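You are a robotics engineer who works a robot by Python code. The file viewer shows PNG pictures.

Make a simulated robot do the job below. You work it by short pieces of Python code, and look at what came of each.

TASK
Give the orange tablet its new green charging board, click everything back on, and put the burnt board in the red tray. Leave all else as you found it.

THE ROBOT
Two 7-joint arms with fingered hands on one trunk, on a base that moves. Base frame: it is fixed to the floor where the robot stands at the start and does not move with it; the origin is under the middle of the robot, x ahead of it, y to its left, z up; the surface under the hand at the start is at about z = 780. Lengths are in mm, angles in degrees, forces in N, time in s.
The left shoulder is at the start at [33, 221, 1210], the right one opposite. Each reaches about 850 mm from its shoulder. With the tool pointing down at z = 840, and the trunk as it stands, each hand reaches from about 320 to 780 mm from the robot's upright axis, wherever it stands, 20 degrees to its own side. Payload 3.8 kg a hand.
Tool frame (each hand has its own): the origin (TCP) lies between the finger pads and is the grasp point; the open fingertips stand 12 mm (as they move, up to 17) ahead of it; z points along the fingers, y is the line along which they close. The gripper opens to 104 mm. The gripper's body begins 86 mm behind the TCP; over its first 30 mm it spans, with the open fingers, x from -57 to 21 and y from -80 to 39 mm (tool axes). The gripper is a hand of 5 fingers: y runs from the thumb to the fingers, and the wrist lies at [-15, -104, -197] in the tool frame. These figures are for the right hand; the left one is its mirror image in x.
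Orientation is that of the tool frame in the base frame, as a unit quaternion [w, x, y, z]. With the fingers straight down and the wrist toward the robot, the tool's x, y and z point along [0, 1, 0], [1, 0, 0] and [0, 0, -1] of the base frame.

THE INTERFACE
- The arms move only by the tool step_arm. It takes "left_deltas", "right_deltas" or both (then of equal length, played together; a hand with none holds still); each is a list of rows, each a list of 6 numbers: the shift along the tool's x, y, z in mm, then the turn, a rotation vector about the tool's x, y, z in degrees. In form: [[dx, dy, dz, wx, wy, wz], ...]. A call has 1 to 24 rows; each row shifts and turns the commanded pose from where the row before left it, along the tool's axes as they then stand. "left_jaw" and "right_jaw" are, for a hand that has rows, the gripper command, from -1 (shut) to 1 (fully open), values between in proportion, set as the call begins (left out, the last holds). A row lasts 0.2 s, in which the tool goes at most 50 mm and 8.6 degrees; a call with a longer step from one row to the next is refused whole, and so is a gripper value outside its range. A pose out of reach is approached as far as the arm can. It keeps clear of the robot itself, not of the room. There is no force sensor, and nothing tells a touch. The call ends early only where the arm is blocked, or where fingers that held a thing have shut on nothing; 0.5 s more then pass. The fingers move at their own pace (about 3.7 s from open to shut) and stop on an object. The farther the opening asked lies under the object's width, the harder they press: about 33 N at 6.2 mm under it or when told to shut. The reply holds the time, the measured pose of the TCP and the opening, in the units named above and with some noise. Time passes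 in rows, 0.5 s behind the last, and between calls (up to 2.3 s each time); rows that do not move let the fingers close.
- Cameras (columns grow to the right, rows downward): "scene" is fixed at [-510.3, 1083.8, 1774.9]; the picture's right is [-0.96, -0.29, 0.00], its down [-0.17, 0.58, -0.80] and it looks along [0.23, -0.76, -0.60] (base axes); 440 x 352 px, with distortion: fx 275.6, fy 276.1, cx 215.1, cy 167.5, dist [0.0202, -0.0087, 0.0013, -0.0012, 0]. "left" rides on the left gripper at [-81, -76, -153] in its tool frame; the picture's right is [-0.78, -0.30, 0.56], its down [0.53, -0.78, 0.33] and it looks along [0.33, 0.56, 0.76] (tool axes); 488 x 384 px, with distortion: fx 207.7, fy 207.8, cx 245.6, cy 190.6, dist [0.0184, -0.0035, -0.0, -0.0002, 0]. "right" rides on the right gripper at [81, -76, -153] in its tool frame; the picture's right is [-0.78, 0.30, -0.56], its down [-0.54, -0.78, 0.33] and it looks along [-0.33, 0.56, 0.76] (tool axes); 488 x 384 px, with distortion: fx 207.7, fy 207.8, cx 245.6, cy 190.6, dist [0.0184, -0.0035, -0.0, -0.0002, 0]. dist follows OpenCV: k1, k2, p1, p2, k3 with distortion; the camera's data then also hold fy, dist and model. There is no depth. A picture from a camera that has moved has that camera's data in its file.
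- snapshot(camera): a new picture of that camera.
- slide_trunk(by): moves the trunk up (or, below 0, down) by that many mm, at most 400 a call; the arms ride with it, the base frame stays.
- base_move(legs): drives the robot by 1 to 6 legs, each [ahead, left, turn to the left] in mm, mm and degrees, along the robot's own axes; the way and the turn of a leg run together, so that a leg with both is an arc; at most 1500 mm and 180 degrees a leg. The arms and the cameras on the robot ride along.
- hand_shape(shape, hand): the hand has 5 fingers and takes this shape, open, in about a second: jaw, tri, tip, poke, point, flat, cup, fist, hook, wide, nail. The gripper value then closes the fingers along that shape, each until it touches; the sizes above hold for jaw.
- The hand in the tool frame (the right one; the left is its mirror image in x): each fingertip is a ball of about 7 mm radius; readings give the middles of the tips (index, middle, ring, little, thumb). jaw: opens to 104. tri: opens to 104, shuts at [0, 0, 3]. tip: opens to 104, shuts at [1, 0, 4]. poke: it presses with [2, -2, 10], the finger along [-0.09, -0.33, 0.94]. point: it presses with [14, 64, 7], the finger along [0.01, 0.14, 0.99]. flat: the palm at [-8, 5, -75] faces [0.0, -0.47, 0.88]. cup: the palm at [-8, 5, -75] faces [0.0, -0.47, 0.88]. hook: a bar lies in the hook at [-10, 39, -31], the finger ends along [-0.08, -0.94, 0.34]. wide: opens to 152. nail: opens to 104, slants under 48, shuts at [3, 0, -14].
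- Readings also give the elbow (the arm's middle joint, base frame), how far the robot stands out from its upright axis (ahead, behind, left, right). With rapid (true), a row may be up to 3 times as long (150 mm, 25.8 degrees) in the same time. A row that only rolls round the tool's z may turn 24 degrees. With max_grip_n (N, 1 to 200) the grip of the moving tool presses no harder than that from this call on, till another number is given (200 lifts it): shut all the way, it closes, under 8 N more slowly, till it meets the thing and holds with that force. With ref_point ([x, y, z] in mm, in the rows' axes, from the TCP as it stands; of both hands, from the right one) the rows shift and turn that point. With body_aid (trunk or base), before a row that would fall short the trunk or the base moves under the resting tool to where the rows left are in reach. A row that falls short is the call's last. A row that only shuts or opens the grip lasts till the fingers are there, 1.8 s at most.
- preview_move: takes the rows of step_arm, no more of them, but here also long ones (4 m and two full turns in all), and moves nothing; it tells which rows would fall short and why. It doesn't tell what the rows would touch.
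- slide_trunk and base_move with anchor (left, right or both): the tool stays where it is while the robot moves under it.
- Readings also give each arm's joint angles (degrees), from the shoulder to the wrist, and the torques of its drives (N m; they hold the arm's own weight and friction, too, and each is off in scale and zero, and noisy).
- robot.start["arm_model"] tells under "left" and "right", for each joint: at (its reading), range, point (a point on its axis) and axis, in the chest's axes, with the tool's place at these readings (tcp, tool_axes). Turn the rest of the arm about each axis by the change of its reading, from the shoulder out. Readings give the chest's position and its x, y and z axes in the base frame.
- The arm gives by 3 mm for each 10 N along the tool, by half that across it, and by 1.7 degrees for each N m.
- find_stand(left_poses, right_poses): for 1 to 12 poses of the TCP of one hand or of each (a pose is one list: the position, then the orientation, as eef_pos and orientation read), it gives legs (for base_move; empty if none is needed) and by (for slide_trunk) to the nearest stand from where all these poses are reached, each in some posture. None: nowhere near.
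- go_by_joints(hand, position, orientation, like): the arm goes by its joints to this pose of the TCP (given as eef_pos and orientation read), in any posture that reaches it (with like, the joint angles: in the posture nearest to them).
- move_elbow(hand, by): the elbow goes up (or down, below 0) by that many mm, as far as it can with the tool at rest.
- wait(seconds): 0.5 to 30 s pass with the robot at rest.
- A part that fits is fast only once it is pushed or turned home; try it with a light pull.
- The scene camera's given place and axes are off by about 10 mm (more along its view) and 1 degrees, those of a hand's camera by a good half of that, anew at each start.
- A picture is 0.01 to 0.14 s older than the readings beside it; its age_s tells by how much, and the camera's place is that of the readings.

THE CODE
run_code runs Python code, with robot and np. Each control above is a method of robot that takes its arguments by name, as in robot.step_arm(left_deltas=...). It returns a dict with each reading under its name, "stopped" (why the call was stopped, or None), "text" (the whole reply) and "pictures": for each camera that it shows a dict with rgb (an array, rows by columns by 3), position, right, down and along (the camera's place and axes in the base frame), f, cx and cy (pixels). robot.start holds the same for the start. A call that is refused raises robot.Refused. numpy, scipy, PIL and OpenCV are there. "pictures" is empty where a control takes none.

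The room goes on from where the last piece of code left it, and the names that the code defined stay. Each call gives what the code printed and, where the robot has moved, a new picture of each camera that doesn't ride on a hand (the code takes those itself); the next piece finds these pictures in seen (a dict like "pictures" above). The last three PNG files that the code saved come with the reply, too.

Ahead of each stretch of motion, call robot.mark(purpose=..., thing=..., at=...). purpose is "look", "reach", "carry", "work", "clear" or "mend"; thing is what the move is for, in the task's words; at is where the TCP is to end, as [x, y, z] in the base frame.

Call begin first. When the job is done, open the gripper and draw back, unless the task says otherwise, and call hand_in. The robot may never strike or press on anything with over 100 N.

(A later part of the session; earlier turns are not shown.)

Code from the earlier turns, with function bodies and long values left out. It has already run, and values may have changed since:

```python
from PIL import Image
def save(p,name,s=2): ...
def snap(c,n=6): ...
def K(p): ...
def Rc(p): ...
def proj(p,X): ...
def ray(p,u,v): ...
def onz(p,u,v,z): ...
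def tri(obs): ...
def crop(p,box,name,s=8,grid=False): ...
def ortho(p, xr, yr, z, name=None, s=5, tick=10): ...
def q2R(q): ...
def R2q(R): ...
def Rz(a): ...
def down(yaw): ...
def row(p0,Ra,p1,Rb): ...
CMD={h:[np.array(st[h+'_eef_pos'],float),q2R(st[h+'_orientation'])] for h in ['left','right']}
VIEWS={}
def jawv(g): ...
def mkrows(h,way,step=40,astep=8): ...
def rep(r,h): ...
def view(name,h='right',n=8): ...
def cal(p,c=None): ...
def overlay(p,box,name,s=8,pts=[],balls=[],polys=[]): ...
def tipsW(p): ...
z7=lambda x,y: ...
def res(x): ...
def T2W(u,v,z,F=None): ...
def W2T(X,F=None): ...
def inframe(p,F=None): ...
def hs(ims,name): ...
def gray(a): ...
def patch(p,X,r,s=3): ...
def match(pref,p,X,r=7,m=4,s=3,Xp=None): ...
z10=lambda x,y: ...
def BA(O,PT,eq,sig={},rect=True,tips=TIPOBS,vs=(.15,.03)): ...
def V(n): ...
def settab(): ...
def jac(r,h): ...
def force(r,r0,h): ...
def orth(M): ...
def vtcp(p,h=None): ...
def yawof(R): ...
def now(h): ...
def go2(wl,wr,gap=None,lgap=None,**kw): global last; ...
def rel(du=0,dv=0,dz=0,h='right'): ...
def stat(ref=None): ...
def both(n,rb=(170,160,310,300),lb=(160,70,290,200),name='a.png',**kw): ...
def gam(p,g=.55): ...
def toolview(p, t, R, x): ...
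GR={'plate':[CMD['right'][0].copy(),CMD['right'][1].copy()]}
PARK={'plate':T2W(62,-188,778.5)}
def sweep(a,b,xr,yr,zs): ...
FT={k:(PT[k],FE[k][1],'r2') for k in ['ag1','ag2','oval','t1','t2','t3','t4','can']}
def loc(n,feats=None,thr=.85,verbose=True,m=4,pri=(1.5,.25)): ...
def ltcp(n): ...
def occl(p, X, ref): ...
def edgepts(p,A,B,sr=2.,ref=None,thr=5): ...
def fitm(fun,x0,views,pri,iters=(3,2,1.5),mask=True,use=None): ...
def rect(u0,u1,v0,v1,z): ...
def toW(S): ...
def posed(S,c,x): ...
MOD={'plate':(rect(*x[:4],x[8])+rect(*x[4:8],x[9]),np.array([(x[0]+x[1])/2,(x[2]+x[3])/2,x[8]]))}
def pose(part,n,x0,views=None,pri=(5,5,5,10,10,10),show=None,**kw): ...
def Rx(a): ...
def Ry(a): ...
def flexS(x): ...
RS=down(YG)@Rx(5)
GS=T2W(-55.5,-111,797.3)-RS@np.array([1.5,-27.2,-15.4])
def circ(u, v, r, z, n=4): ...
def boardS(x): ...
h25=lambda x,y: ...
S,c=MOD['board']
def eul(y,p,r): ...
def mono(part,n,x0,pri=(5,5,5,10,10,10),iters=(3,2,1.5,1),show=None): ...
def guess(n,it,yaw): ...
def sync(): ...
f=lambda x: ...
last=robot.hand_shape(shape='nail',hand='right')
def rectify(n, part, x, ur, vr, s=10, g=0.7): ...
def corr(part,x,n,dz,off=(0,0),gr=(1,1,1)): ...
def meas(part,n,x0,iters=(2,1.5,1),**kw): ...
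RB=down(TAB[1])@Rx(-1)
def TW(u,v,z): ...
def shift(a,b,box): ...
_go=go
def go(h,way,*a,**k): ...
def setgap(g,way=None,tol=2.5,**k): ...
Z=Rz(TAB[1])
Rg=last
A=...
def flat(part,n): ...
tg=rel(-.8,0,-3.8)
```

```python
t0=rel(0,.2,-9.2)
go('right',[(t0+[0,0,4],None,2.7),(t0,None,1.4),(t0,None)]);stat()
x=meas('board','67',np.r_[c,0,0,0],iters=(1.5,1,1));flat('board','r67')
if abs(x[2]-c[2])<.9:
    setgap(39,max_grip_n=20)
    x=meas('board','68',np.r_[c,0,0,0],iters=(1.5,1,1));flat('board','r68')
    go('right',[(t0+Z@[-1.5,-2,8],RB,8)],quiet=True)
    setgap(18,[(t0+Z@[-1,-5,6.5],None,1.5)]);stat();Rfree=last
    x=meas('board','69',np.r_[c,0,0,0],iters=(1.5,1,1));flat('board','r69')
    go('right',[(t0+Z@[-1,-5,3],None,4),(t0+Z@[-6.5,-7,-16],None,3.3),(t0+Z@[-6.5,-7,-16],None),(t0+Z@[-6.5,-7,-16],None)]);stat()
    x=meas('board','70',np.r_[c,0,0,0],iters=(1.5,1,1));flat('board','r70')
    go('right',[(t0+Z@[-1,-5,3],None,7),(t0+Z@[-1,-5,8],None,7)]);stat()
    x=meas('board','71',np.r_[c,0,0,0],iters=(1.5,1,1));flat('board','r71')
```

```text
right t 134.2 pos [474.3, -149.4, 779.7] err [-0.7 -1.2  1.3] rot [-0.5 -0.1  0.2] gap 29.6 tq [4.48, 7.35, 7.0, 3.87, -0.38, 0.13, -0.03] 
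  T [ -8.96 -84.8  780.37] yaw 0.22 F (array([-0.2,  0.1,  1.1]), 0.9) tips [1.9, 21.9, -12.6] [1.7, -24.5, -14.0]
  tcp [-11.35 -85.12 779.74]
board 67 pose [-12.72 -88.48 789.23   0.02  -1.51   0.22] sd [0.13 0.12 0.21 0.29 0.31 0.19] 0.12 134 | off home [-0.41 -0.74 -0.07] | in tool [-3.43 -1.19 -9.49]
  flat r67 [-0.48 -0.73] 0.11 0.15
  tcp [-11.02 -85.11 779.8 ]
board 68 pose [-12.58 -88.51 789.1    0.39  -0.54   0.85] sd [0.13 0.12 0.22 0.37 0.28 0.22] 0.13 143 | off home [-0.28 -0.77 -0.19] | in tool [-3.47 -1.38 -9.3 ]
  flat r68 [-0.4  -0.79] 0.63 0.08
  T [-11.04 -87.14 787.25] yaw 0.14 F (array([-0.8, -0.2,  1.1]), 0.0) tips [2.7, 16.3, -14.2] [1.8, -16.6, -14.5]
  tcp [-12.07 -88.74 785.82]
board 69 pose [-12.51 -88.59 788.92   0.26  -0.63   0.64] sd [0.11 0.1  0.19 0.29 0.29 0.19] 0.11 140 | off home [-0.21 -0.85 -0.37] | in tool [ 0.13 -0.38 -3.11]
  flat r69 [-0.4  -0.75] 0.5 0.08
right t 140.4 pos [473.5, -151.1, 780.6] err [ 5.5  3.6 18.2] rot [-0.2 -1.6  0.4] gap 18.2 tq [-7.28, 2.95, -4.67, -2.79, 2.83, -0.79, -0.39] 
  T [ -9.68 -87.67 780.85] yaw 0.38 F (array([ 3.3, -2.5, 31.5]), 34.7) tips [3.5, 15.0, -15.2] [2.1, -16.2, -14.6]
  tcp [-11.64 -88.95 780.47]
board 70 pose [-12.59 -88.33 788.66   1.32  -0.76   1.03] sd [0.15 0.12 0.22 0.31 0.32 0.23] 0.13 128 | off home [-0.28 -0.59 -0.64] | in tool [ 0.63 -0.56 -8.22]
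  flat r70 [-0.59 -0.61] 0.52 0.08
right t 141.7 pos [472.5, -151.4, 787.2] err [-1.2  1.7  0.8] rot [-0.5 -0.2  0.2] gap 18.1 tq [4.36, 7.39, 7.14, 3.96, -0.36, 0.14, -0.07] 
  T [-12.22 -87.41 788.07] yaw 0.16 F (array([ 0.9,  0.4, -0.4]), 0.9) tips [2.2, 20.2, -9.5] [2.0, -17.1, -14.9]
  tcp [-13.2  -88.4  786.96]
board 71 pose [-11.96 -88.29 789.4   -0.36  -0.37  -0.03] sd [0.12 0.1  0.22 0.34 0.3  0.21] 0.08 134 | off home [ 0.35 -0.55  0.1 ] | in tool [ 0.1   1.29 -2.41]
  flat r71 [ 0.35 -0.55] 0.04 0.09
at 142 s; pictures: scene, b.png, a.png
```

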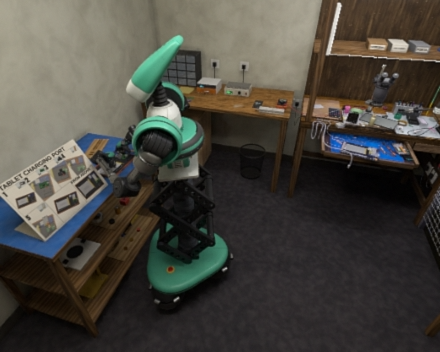

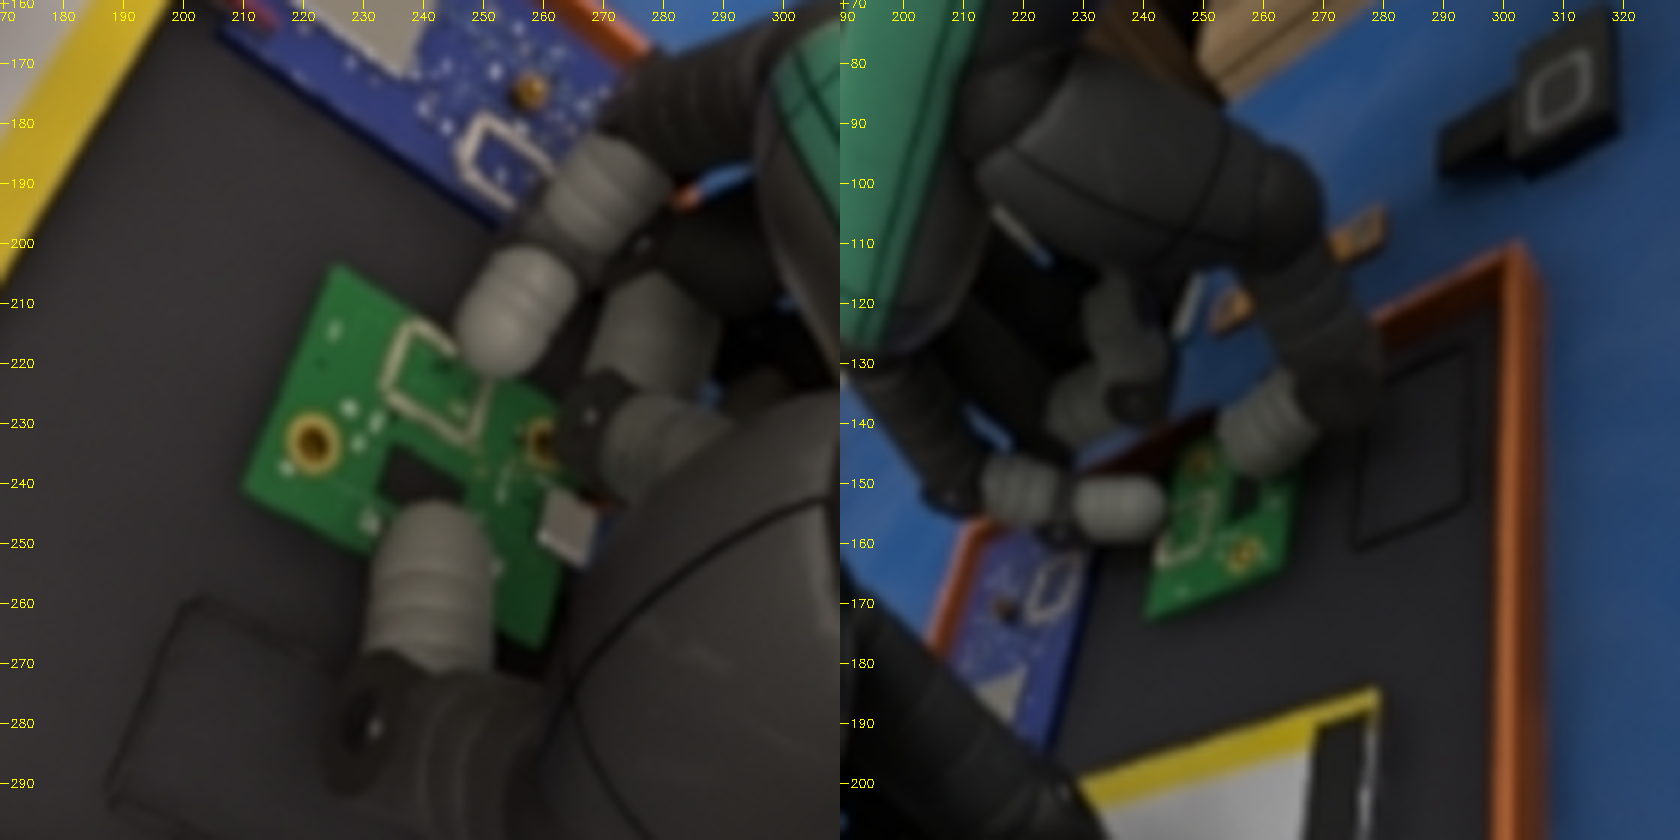

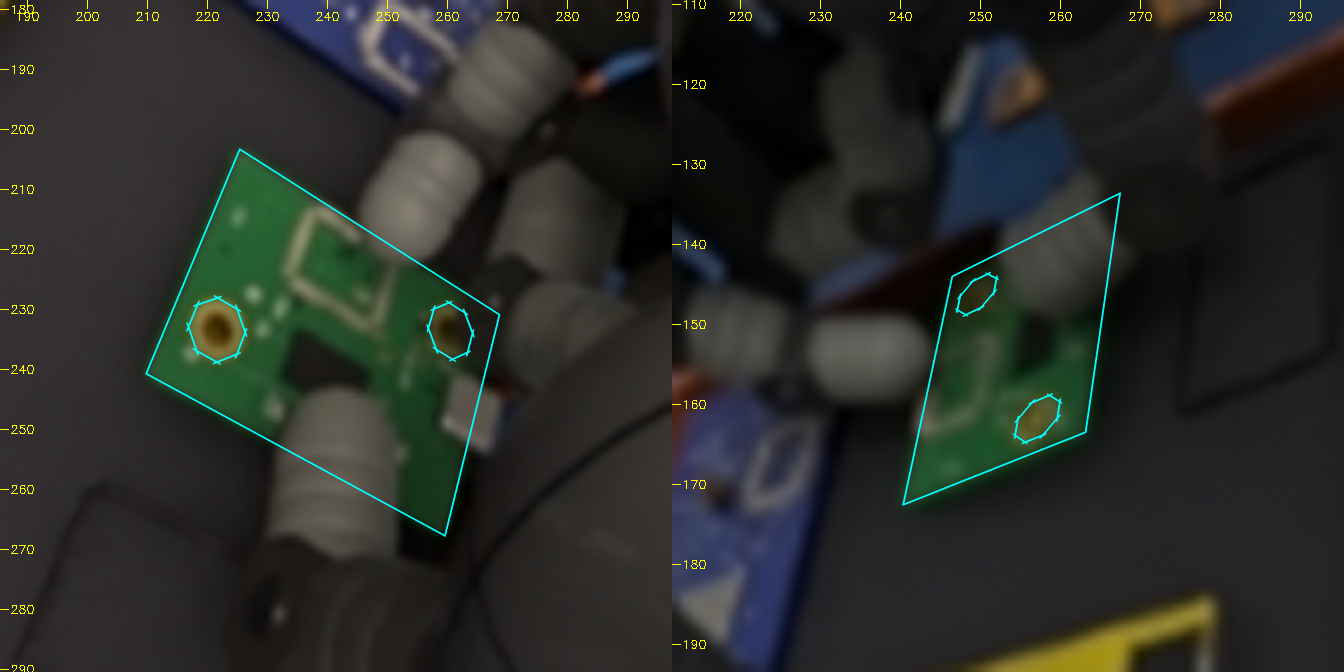

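```python
for n in ['r6','r7','r8','r9','r14','r15','r16']: 
    loc(n,verbose=False);flat('plate' if int(n[1:])<10 else 'flex',n)
print('plate',shift('r8','r9',(196,198,232,244)),'board',shift('r8','r9',(186,180,212,203)),'rim',shift('r8','r9',(172,250,222,282)),'L',shift('l8','l9',(227,118,241,140)),shift('l8','l9',(262,102,282,128)))
print('flex',shift('r15','r16',(214,211,236,230)),'ring1',shift('r15','r16',(198,184,222,204)),'ring2',shift('r15','r16',(202,237,219,256)),'rim',shift('r15','r16',(172,248,220,276)))
print('spk',shift('r21','r22',(232,216,258,248)),'rim',shift('r21','r22',(190,240,220,275)),'L',shift('l21','l22',(279,131,292,148)),shift('l21','l22',(295,105,312,128)))
print('burnt ring',shift('r28','r29',(214,228,240,250)),'corner',shift('r28','r29',(226,202,244,222)),'main',shift('r28','r29',(215,162,250,186)))
hs([ortho(inframe(gam(V(n),.6)),(-36,12),(-120,-55),789.3,None,11,5) for n in ['r28','r29']],'a.png')
```

```text
flat r6 [0.08 0.11] -0.03 0.06
  flat r7 [0.03 0.08] -0.07 0.07
  flat r8 [0.09 0.08] -0.11 0.08
  flat r9 [0.13 0.14] -0.02 0.06
  flat r14 [-0.15  0.11] -0.08 0.17
  flat r15 [-0.26  0.07] -0.49 0.12
  flat r16 [-0.21  0.13] -0.44 0.19
plate (array([ 1.21, -2.17]), 0.993) board (array([ 1.17, -2.17]), 0.99) rim (array([ 1.28, -2.3 ]), 0.994) L (array([0.14, 0.44]), 0.987) (array([0.3 , 0.34]), 0.989)
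flex (array([-0.85,  0.24]), 0.973) ring1 (array([-0.78,  0.15]), 0.994) ring2 (array([-0.87,  0.32]), 0.996) rim (array([-0.99,  0.41]), 0.994)
spk (array([-0.02, -1.51]), 0.989) rim (array([-0.1 , -1.67]), 0.995) L (array([0.09, 0.01]), 0.998) (array([ 0.13, -0.1 ]), 0.998)
burnt ring (array([-0.55,  0.35]), 0.985) corner (array([-0.62,  0.18]), 0.994) main (array([-0.49, -0.17]), 0.994)
at 142 s; pictures: a.png
```

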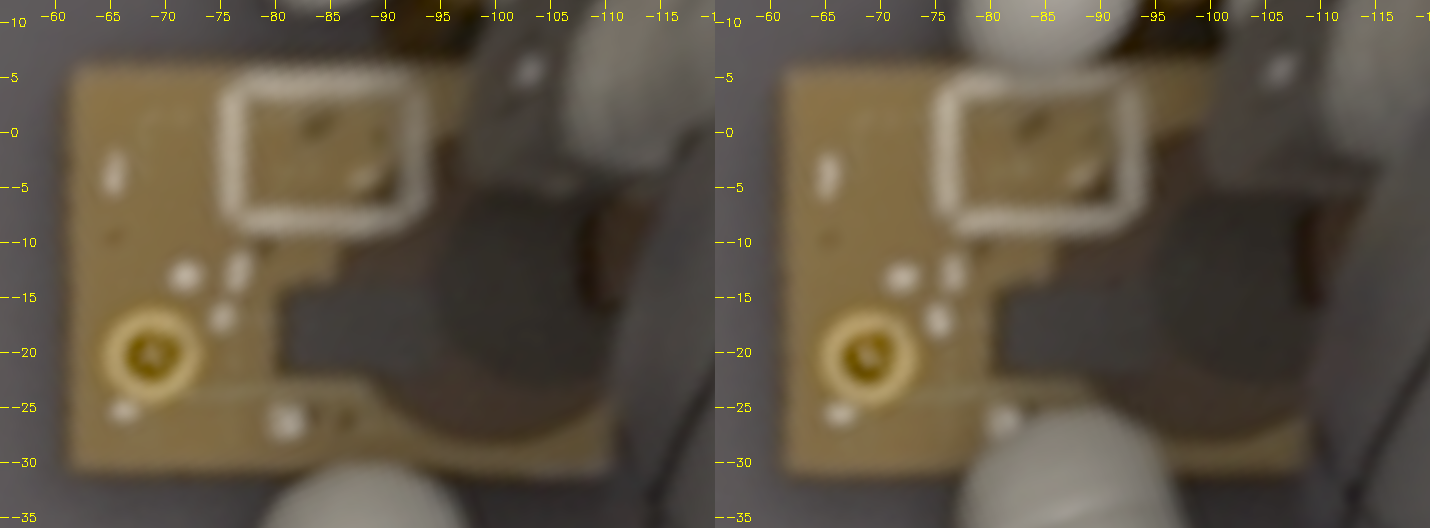

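```python
def spkS(x):
    u0,u1,v0,v1,z,a0,a1,b0,b1,w=x;S=rect(u0,u1,v0,v1,z);A=lambda *p:np.array(p,float)
    S=[S[0],S[2],S[3],(A(u1,v0,z),A(u1,v0+11,z)),(A(u1,v1,z),A(u1,v1-11,z))]
    for o in (0,w):
        S+=[(A(a0+o,b0+4,z+.2),A(a0+o,b1-4,z+.2)),(A(a1-o,b0+4,z+.2),A(a1-o,b1-4,z+.2)),(A(a0+3.3,b0+o,z+.2),A(a1-3.3,b0+o,z+.2)),(A(a0+3.3,b1-o,z+.2),A(a1-3.3,b1-o,z+.2))]
    return S
x,sd,e,n=fitm(lambda x:toW(spkS(x)),[-67.2,-45.8,-107.5,-64.5,793,-63.3,-49.2,-91.5,-68,2.3],['r6','r13','r18','r20','l11','l13','l18'],np.ones(10)*2,iters=(1,.8,.8));print(x,sd,e,n)
MOD['spk']=(spkS(x)[5:],np.array([(x[0]+x[1])/2,(x[2]+x[3])/2,x[4]]));MOD['spkfull']=(spkS(x),MOD['spk'][1]);cs=MOD['spk'][1];print(cs)
FT.update({'nrc':(T2W(-80,-119,793.1),6,'r20'),'ynt':(T2W(-56,-20,790.6),3,'r20'),'nlc':(T2W(-81,119,793.1),9,'r20'),'frc':(T2W(81,-119,793.1),6,'r20')})
GEN=['t1','t2','t3','t4','can','n1','n2','yn','yf'];NEAR=['t1','nrc','ynt','nlc','frc']
_loc=loc
def loc(n,feats=None,**k): return _loc(n,feats or GEN,**k)
G=PARK['spk']+Z@[0,0,0]
robot.mark(purpose='reach',thing='speaker',at=G.tolist())
go('right',[(rel(-4,-8,12),None,15),(T2W(-50,-140,815),down(45),30)],gap=46);view('r72');view('l72','left');loc('r72');loc('l72')
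tg=G+[0,0,13]
go('right',[(tg+[0,0,5],RS,30),(tg,None),(tg,None)]);stat();Rfree=last
both('73',lb=(220,50,360,190),name='b.png');loc('r73');loc('l73');print(W2T(ltcp('r73')[0]))
x=pose('spkfull','73',[-88.5,-180,791,0,0,0],views=['r73','r72','l72'],iters=(3,2,1,.8),show='a.png')
pose('spk','22',np.r_[cs,0,0,0],views=['r22','l18'],iters=(1,.8))
```

```text
[ -67.2   -46.01 -107.3   -63.63  792.73  -63.68  -49.07  -91.32  -67.89    2.6 ] [0.03 0.05 0.05 0.06 0.04 0.04 0.05 0.06 0.06 0.05] 0.22 755
[-56.6  -85.47 792.73]
right t 143.8 pos [427.7, -203.2, 815.1] err [-2.2 -0.8  0.1] rot [-0.4 -0.4  0.2] gap 43.7 tq [1.71, 3.6, 7.78, 2.73, 0.24, 0.6, 0.09] 
r72 shift [-0.93  0.68  0.45] rot [ 0.22 -0.04 -0.29] {'t1': 0.1, 't2': 0.2, 't4': 0.1, 'can': 0.3, 'yn': 0.2, 'yf': 0.0}
l72 shift [-0.99 -0.52 -1.44] rot [-0.08  0.07 -0.04] {'t1': 0.1, 't2': 0.2, 't3': 0.1, 'yn': 0.4}
right t 145.6 pos [393.2, -240.4, 791.9] err [-0.1 -0.3  1.3] rot [-0.5 -0.3  0.2] gap 43.7 tq [1.84, 6.48, 7.91, 2.91, 0.72, 0.16, 0.04] 
  T [ -85.35 -181.03  792.79] yaw 90.11 F (array([ 1.2, -3.5, -1.8]), -6.6) tips [1.4, 30.2, -13.7] [1.4, -30.1, -13.8]
r73 shift [-2.15  1.41 -1.08] rot [ 0.01  0.13 -0.26] {'t1': 0.2, 't2': 0.1, 'yn': 0.4}
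l73 shift [-1.23 -0.63 -1.42] rot [-0.08  0.01 -0.05] {'t1': 0.1, 't2': 0.2, 't3': 0.1, 'yn': 0.3}
[ -87.95 -179.85  791.4 ]
spkfull 73 pose [ -90.51 -179.62  790.7    -1.37   -2.44   -1.38] sd [0.05 0.04 0.1  0.37 0.41 0.19] 0.16 325 | off home [-33.9  -94.15  -2.03] | in tool [2.56 0.3  0.68]
spk 22 pose [-56.45 -85.65 792.88   0.08  -1.24   0.2 ] sd [0.16 0.1  0.25 0.79 0.71 0.69] 0.07 110 | off home [ 0.15 -0.18  0.15] | in tool [  3.86  -0.54 -11.49]
at 146 s; pictures: scene, b.png
```

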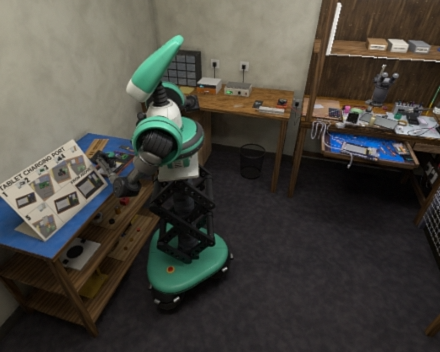

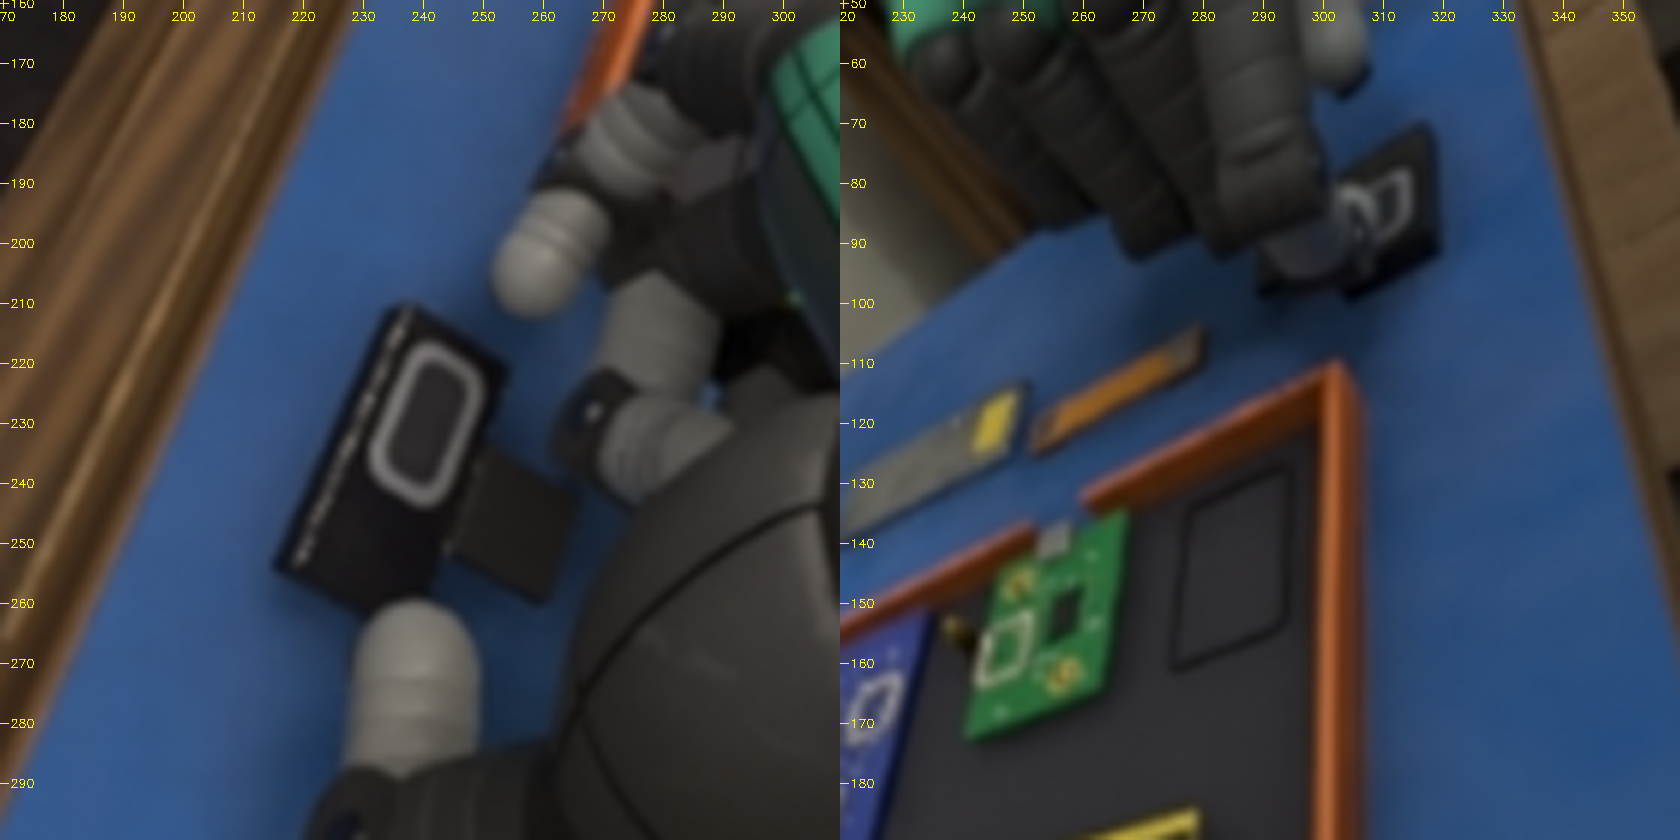

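```python
tg=rel(1,0,-11.9)
go('right',[(tg+[0,0,3],None,4.5),(tg,None,3),(tg,None)]);stat()
go('right',[(tg,None)]*2,gap=22,max_grip_n=10);stat();view('r74')
robot.mark(purpose='carry',thing='speaker back into its seat',at=GS.tolist())
if 36<last['right_finger_gap']<43:
    go('right',[(tg+[0,0,4],None,4),(tg+[1,0,12],None,9)]);stat();view('r75')
    hs([overlay(gam(V(n),.7),(210,185,285,280),None,6) for n in ['r23','r74','r75']],'a.png');print(shift('r23','r75',(232,216,258,248)))
```

```text
right t 146.4 pos [395.3, -239.5, 778.9] err [1.  0.7 0.2] rot [-0.5 -0.3  0.1] gap 43.7 tq [1.34, 5.85, 8.49, 3.3, 0.65, 0.1, -0.07] 
  T [ -83.17 -182.19  780.06] yaw 90.02 F (array([ 0. ,  0.8, -0.9]), 0.3) tips [1.4, 30.2, -13.7] [1.4, -30.1, -13.8]
right t 147.7 pos [395.3, -239.6, 779.2] err [1.  0.6 0.5] rot [-0.5 -0.3  0.1] gap 38.3 tq [1.92, 6.29, 7.94, 3.26, 0.65, 0.11, 0.02] 
  T [ -83.17 -182.28  780.32] yaw 89.99 F (array([ 0.1,  0.3, -0.2]), 0.3) tips [1.5, 26.8, -14.1] [0.9, -27.6, -15.6]
right t 148.5 pos [394.4, -241.0, 792.6] err [-0.9 -0.8  1.9] rot [-0.5 -0.4  0.1] gap 38.1 tq [1.35, 6.38, 8.02, 2.84, 0.69, 0.05, 0.07] 
  T [ -83.72 -180.42  792.73] yaw 90.01 F (array([ 0.5,  0.5, -0.4]), 0.4) tips [1.5, 26.8, -14.1] [0.9, -27.0, -14.1]
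(array([-0.32, -0.47]), 0.977)
at 149 s; pictures: scene, a.png
```

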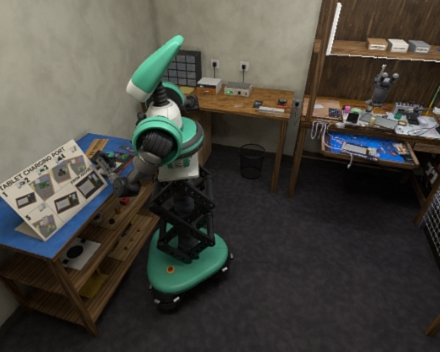

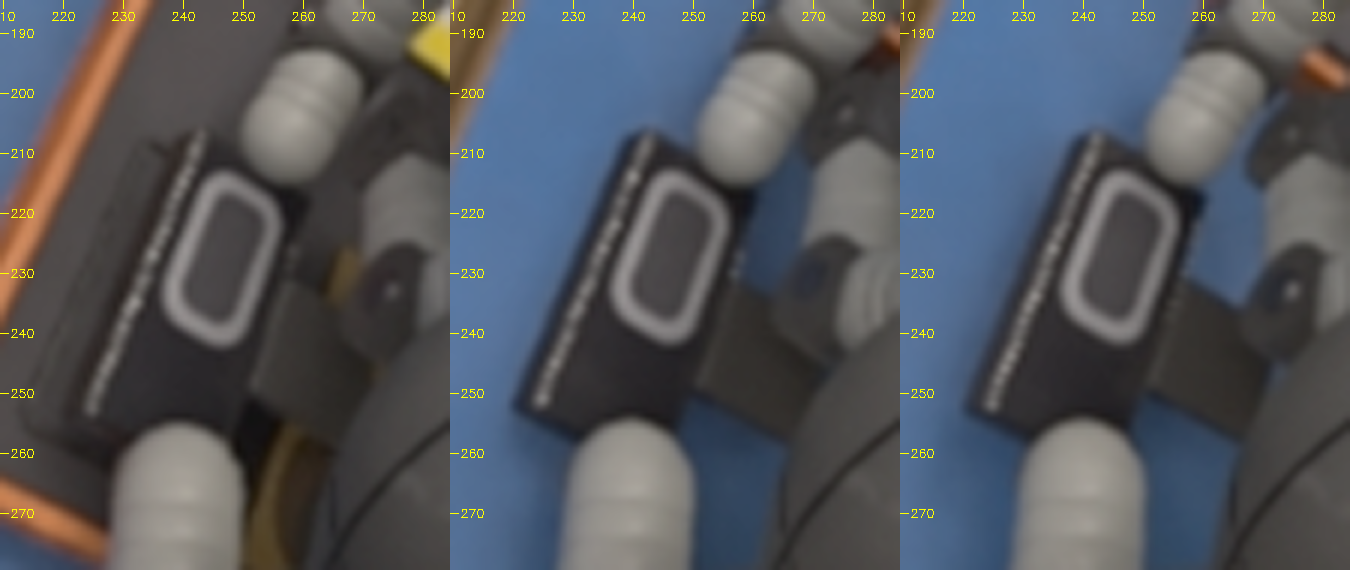

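```python
import inspect
view('r76');view('l76','left')
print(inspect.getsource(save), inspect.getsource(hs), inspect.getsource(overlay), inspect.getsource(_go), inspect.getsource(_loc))
a=overlay(V('r22'),(120,120,380,340),None,3);b=overlay(V('r76'),(120,120,380,340),None,3)
hs([a,b],'a.png')
overlay(V('l76'),(120,40,380,260),'b.png',4)
print(W2T(CMD['right'][0]),W2T(last['right_eef_pos']),W2T(GR['spk'][0]), W2T(VIEWS['r22']['tcp']), W2T(VIEWS['r22']['cmd'][0]), W2T(ltcp('r22')[0]))
print(MOD['spk'],MOD['spkfull'])
print(list(VIEWS))
```

```text
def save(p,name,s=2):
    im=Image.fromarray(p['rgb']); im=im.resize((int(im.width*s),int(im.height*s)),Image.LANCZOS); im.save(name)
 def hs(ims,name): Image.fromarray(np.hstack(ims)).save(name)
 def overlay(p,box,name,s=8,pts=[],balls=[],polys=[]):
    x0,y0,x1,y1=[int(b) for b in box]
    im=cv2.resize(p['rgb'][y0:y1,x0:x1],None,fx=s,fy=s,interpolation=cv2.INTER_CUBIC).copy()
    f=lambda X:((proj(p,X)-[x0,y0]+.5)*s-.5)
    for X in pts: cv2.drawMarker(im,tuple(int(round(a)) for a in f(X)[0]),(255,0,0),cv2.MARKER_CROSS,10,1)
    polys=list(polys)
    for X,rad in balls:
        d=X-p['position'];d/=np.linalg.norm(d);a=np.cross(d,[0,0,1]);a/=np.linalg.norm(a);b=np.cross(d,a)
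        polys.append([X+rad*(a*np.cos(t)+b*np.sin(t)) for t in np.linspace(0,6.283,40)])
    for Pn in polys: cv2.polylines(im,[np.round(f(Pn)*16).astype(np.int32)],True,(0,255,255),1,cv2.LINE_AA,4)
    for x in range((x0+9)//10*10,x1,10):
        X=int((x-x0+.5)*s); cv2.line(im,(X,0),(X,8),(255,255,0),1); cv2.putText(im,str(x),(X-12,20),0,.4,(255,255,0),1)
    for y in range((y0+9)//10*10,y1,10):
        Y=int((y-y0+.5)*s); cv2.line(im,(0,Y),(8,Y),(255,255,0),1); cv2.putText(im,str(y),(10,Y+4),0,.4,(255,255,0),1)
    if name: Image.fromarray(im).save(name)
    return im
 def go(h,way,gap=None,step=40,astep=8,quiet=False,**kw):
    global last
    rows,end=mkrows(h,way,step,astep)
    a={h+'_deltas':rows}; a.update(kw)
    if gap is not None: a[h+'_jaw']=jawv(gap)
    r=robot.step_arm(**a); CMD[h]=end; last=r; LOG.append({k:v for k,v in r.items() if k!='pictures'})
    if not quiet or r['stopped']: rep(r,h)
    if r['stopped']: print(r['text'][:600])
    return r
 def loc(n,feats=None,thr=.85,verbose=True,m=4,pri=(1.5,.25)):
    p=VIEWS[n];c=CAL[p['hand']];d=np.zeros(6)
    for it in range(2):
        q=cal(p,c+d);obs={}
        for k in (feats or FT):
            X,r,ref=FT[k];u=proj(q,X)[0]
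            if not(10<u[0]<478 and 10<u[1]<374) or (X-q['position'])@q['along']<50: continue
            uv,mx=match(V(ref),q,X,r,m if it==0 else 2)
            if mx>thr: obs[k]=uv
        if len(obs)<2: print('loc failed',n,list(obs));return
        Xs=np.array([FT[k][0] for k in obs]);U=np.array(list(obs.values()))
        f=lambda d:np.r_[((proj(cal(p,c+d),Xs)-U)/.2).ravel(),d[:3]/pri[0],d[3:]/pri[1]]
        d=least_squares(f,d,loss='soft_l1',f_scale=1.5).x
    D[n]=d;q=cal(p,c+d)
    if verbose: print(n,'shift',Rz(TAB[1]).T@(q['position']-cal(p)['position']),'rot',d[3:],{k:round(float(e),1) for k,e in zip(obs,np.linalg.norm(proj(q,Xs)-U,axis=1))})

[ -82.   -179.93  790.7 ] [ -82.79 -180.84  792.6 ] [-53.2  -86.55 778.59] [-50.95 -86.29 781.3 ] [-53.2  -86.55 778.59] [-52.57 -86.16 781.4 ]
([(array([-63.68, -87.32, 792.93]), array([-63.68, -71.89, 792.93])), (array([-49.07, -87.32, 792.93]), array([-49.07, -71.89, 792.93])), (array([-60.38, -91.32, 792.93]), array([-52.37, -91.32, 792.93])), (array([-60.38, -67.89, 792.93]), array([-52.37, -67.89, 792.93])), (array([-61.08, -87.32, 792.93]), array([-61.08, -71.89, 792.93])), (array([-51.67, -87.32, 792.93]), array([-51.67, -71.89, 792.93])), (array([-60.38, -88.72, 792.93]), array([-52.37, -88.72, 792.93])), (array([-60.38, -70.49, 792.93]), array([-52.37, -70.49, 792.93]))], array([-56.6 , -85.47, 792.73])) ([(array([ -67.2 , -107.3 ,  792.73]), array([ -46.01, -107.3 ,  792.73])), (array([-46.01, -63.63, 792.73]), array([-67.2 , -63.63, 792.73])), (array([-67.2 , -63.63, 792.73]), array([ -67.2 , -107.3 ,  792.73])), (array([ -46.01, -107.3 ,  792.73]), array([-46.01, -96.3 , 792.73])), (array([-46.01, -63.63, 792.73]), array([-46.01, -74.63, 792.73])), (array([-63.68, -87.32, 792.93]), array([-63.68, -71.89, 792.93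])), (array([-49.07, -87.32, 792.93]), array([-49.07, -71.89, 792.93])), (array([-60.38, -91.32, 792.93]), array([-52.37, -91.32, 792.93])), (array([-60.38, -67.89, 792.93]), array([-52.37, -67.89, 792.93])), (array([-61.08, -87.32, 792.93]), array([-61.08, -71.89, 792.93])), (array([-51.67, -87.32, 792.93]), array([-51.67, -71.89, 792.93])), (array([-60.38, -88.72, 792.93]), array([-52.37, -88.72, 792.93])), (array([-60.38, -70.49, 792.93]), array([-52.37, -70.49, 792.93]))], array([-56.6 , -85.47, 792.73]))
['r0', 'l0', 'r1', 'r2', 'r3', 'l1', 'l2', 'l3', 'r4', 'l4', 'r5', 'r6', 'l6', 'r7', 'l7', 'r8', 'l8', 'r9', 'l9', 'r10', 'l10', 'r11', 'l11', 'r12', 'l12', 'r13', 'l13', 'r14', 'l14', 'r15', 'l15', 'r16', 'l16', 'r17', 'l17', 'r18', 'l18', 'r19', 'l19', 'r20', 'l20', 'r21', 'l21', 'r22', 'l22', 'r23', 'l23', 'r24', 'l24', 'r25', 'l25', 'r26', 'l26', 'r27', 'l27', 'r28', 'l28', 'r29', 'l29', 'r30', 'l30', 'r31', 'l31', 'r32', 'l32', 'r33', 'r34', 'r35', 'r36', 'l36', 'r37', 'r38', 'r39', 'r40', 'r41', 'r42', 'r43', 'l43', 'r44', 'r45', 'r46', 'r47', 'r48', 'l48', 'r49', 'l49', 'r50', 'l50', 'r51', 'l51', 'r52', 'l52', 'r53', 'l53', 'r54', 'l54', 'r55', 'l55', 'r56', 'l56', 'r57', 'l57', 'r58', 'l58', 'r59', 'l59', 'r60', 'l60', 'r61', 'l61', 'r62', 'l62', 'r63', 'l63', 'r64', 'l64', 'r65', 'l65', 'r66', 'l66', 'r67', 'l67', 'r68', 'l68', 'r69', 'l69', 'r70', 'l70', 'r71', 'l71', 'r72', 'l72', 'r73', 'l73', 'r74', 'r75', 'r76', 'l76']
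at 149 s; pictures: a.png, b.png
```

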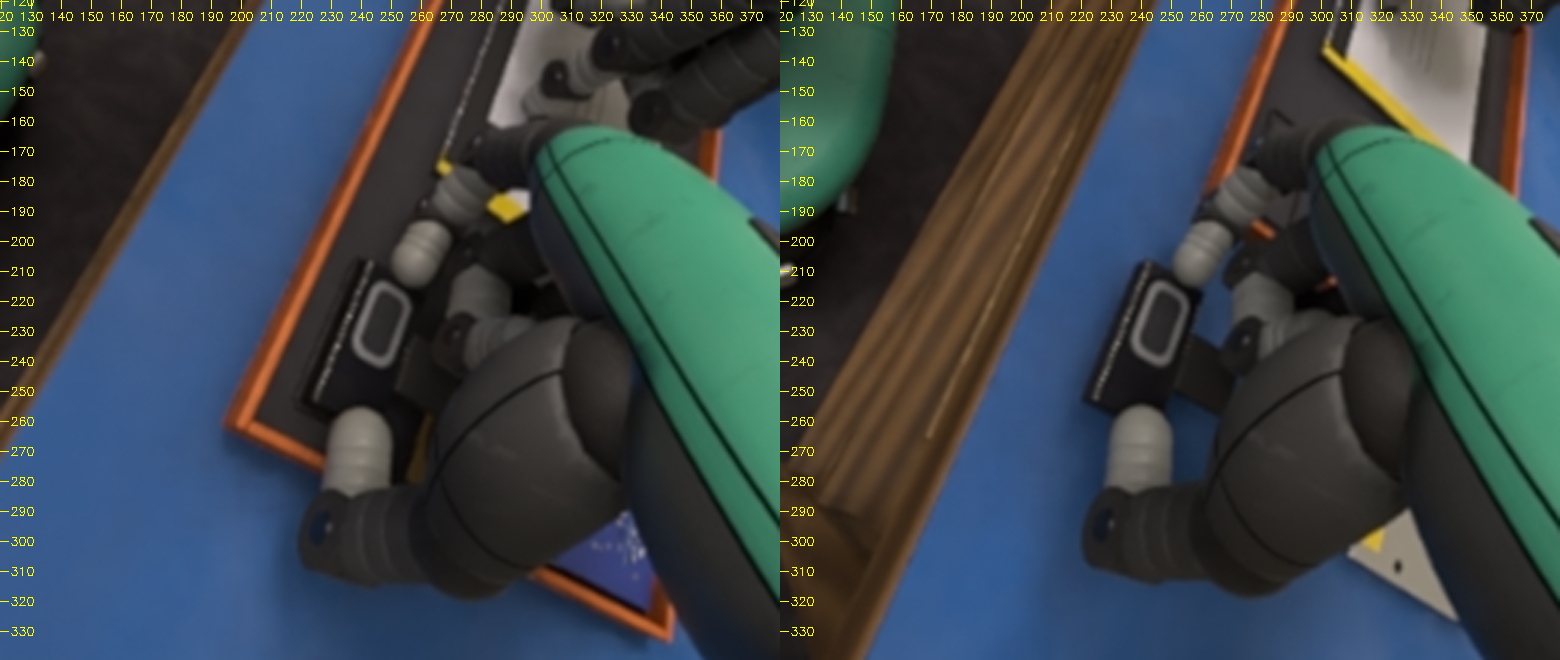

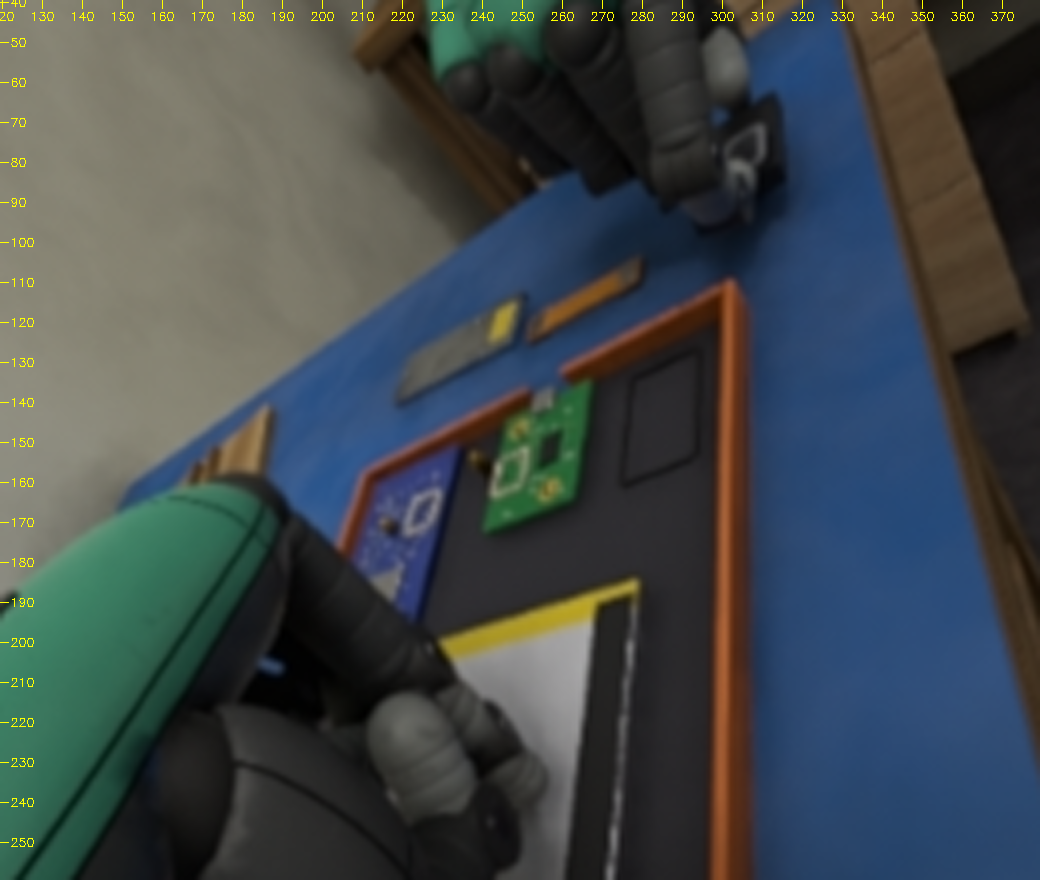

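```python
loc('l76')
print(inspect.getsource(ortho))
im=ortho(inframe(V('l76')),(-85,20),(-125,-45),785.8,'a.png',10)
S_,c_=MOD['spkfull']
polys=[np.array([T2W(a[0],a[1],785.8),T2W(b[0],b[1],785.8)]) for a,b in S_[:5]]
overlay(V('l76'),(235,105,315,185),'b.png',12,polys=polys)
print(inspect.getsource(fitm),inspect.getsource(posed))
print(NEAR, GEN)
```

```text
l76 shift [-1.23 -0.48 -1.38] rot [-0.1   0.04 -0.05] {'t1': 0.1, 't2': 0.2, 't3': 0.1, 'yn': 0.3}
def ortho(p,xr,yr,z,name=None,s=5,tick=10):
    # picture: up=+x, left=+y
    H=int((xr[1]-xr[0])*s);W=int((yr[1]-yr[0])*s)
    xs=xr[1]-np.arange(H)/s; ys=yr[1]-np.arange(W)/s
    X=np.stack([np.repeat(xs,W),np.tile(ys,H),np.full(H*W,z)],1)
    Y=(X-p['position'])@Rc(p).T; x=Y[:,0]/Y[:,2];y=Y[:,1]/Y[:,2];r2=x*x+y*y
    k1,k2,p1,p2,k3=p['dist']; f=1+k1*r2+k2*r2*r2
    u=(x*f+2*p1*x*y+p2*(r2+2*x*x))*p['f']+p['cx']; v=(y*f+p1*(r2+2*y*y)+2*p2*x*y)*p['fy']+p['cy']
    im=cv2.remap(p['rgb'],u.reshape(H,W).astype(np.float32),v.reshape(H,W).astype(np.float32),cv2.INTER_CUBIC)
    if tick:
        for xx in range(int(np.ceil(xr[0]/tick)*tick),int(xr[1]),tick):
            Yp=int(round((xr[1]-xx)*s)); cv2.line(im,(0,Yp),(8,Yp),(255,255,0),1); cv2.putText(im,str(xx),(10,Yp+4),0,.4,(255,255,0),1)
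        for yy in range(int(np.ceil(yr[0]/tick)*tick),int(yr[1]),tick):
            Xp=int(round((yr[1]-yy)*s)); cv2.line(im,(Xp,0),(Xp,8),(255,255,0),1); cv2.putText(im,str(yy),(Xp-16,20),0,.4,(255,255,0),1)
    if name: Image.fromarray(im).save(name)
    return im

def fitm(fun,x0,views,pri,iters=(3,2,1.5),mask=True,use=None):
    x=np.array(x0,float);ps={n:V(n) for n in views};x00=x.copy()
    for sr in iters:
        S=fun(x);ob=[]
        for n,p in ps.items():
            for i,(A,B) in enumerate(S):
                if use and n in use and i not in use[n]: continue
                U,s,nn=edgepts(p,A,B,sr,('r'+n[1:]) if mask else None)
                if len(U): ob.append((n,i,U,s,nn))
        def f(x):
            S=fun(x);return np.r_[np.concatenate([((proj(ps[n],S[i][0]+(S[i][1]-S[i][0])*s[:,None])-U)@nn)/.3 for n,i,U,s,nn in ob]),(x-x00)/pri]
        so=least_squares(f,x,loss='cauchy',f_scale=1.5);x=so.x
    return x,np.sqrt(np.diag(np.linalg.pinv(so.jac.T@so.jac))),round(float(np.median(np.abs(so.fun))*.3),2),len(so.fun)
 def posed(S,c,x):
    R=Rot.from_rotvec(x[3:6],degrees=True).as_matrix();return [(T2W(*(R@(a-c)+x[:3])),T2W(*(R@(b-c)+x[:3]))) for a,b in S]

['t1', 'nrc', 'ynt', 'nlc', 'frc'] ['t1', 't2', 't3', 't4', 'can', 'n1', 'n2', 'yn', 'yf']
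at 149 s; pictures: a.png, b.png
```

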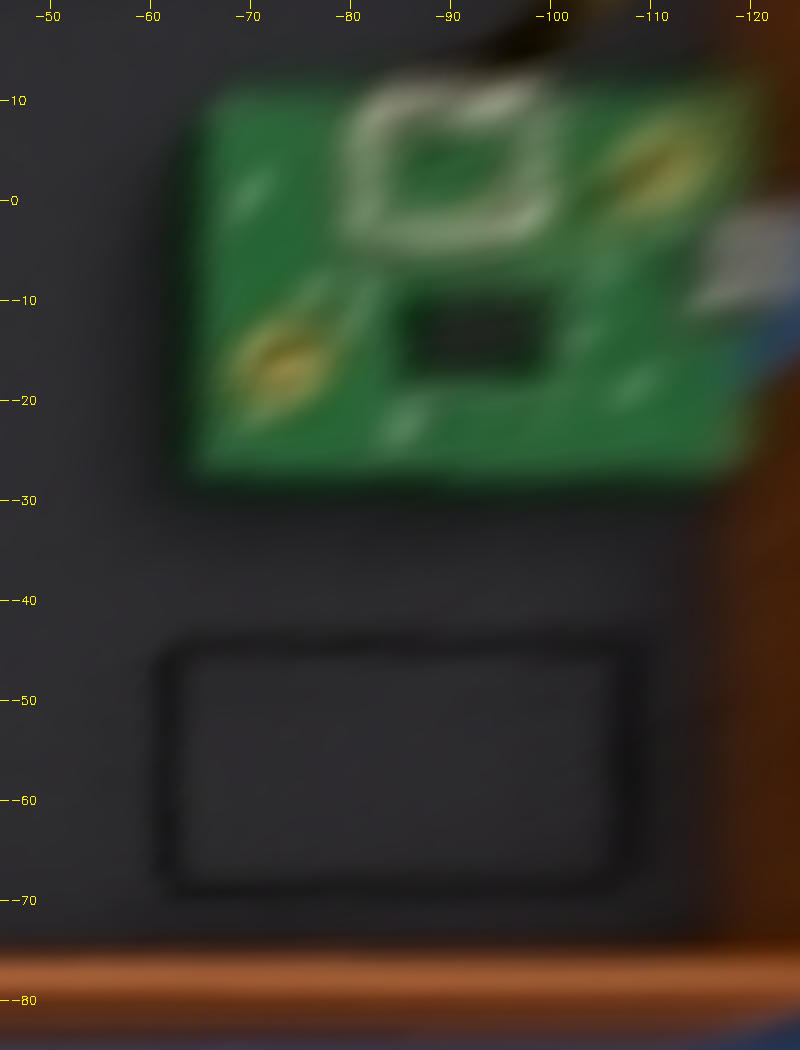

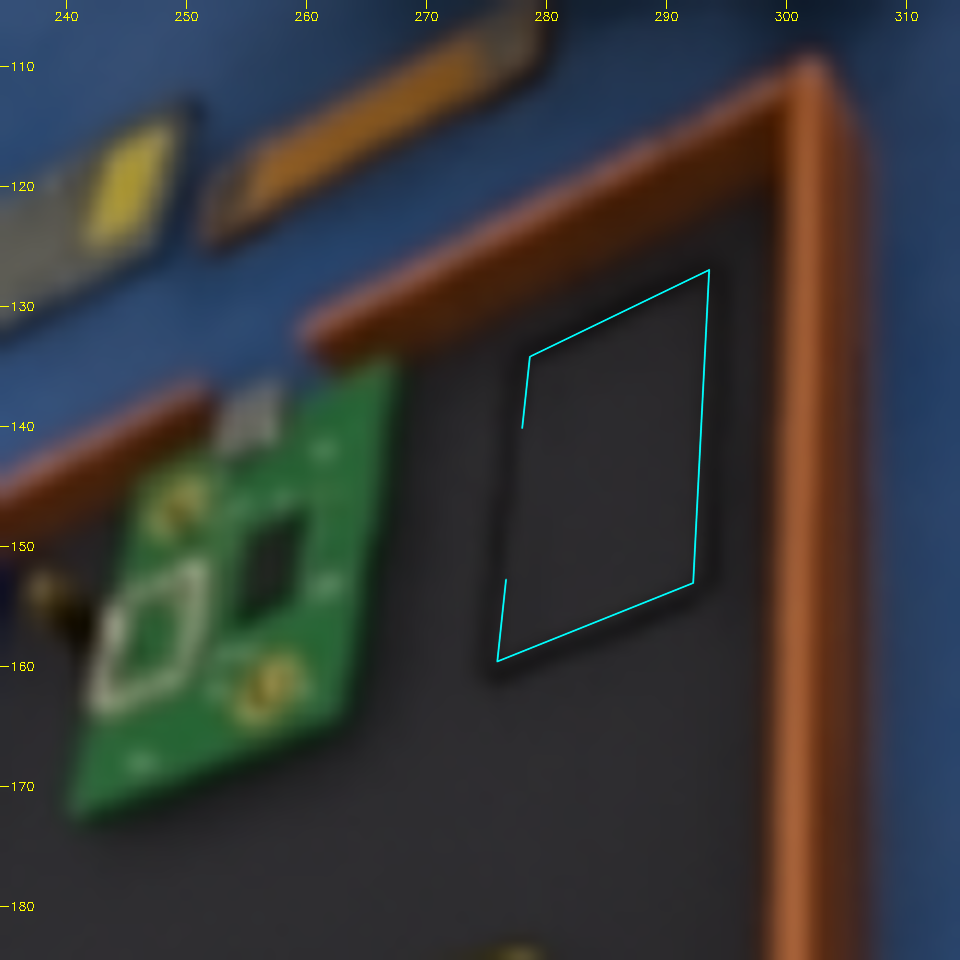

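```python
tgt=T2W(-52.0,-85.9,786.5)
robot.mark(purpose='carry',thing='speaker',at=[float(a) for a in T2W(-52.6,-86.1,781)])
go('right',[(T2W(-77,-166,800),None,25),(T2W(-53,-90,799),None,30),(T2W(-52.0,-85.9,793),None,10),(tgt,None,7),(tgt,None)])
Rfree=last
both('77',lb=(220,70,340,190),name='b.png');loc('r77',NEAR);loc('l77');print(W2T(ltcp('r77')[0]))
x=pose('spkfull','77',guess('r77',(3.86,-.54,-11.4),0),iters=(2,1.5,1),show='a.png')
print(shift('r22','r77',(232,210,260,246)))
a=overlay(V('r22'),(180,180,300,300),None,6);b=overlay(V('r77'),(180,180,300,300),None,6);hs([a,b],'c.png')
```

```text
right t 150.1 pos [433.2, -149.0, 786.4] err [ 1.7 -0.7 -0.1] rot [-0.5 -0.1  0.1] gap 38.1 tq [4.09, 7.48, 8.58, 3.25, 0.62, 0.41, -0.01] 
r77 shift [-1.08  0.99 -0.64] rot [ 0.05  0.06 -0.12] {'t1': 0.1, 'nrc': 0.0, 'ynt': 0.1, 'nlc': 0.1, 'frc': 0.0}
l77 shift [-1.25 -0.52 -1.12] rot [-0.1   0.04 -0.06] {'t1': 0.1, 't2': 0.2, 't3': 0.1, 'yn': 0.2}
[-54.48 -86.21 786.92]
spkfull 77 pose [-59.06 -85.59 798.6   -3.16  -2.24  -0.83] sd [0.08 0.07 0.13 0.4  0.53 0.26] 0.16 171 | off home [-2.46 -0.12  5.87] | in tool [  4.58  -0.5  -11.68]
(array([-0.48, -0.29]), 0.982)
at 150 s; pictures: scene, b.png, a.png, c.png
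```

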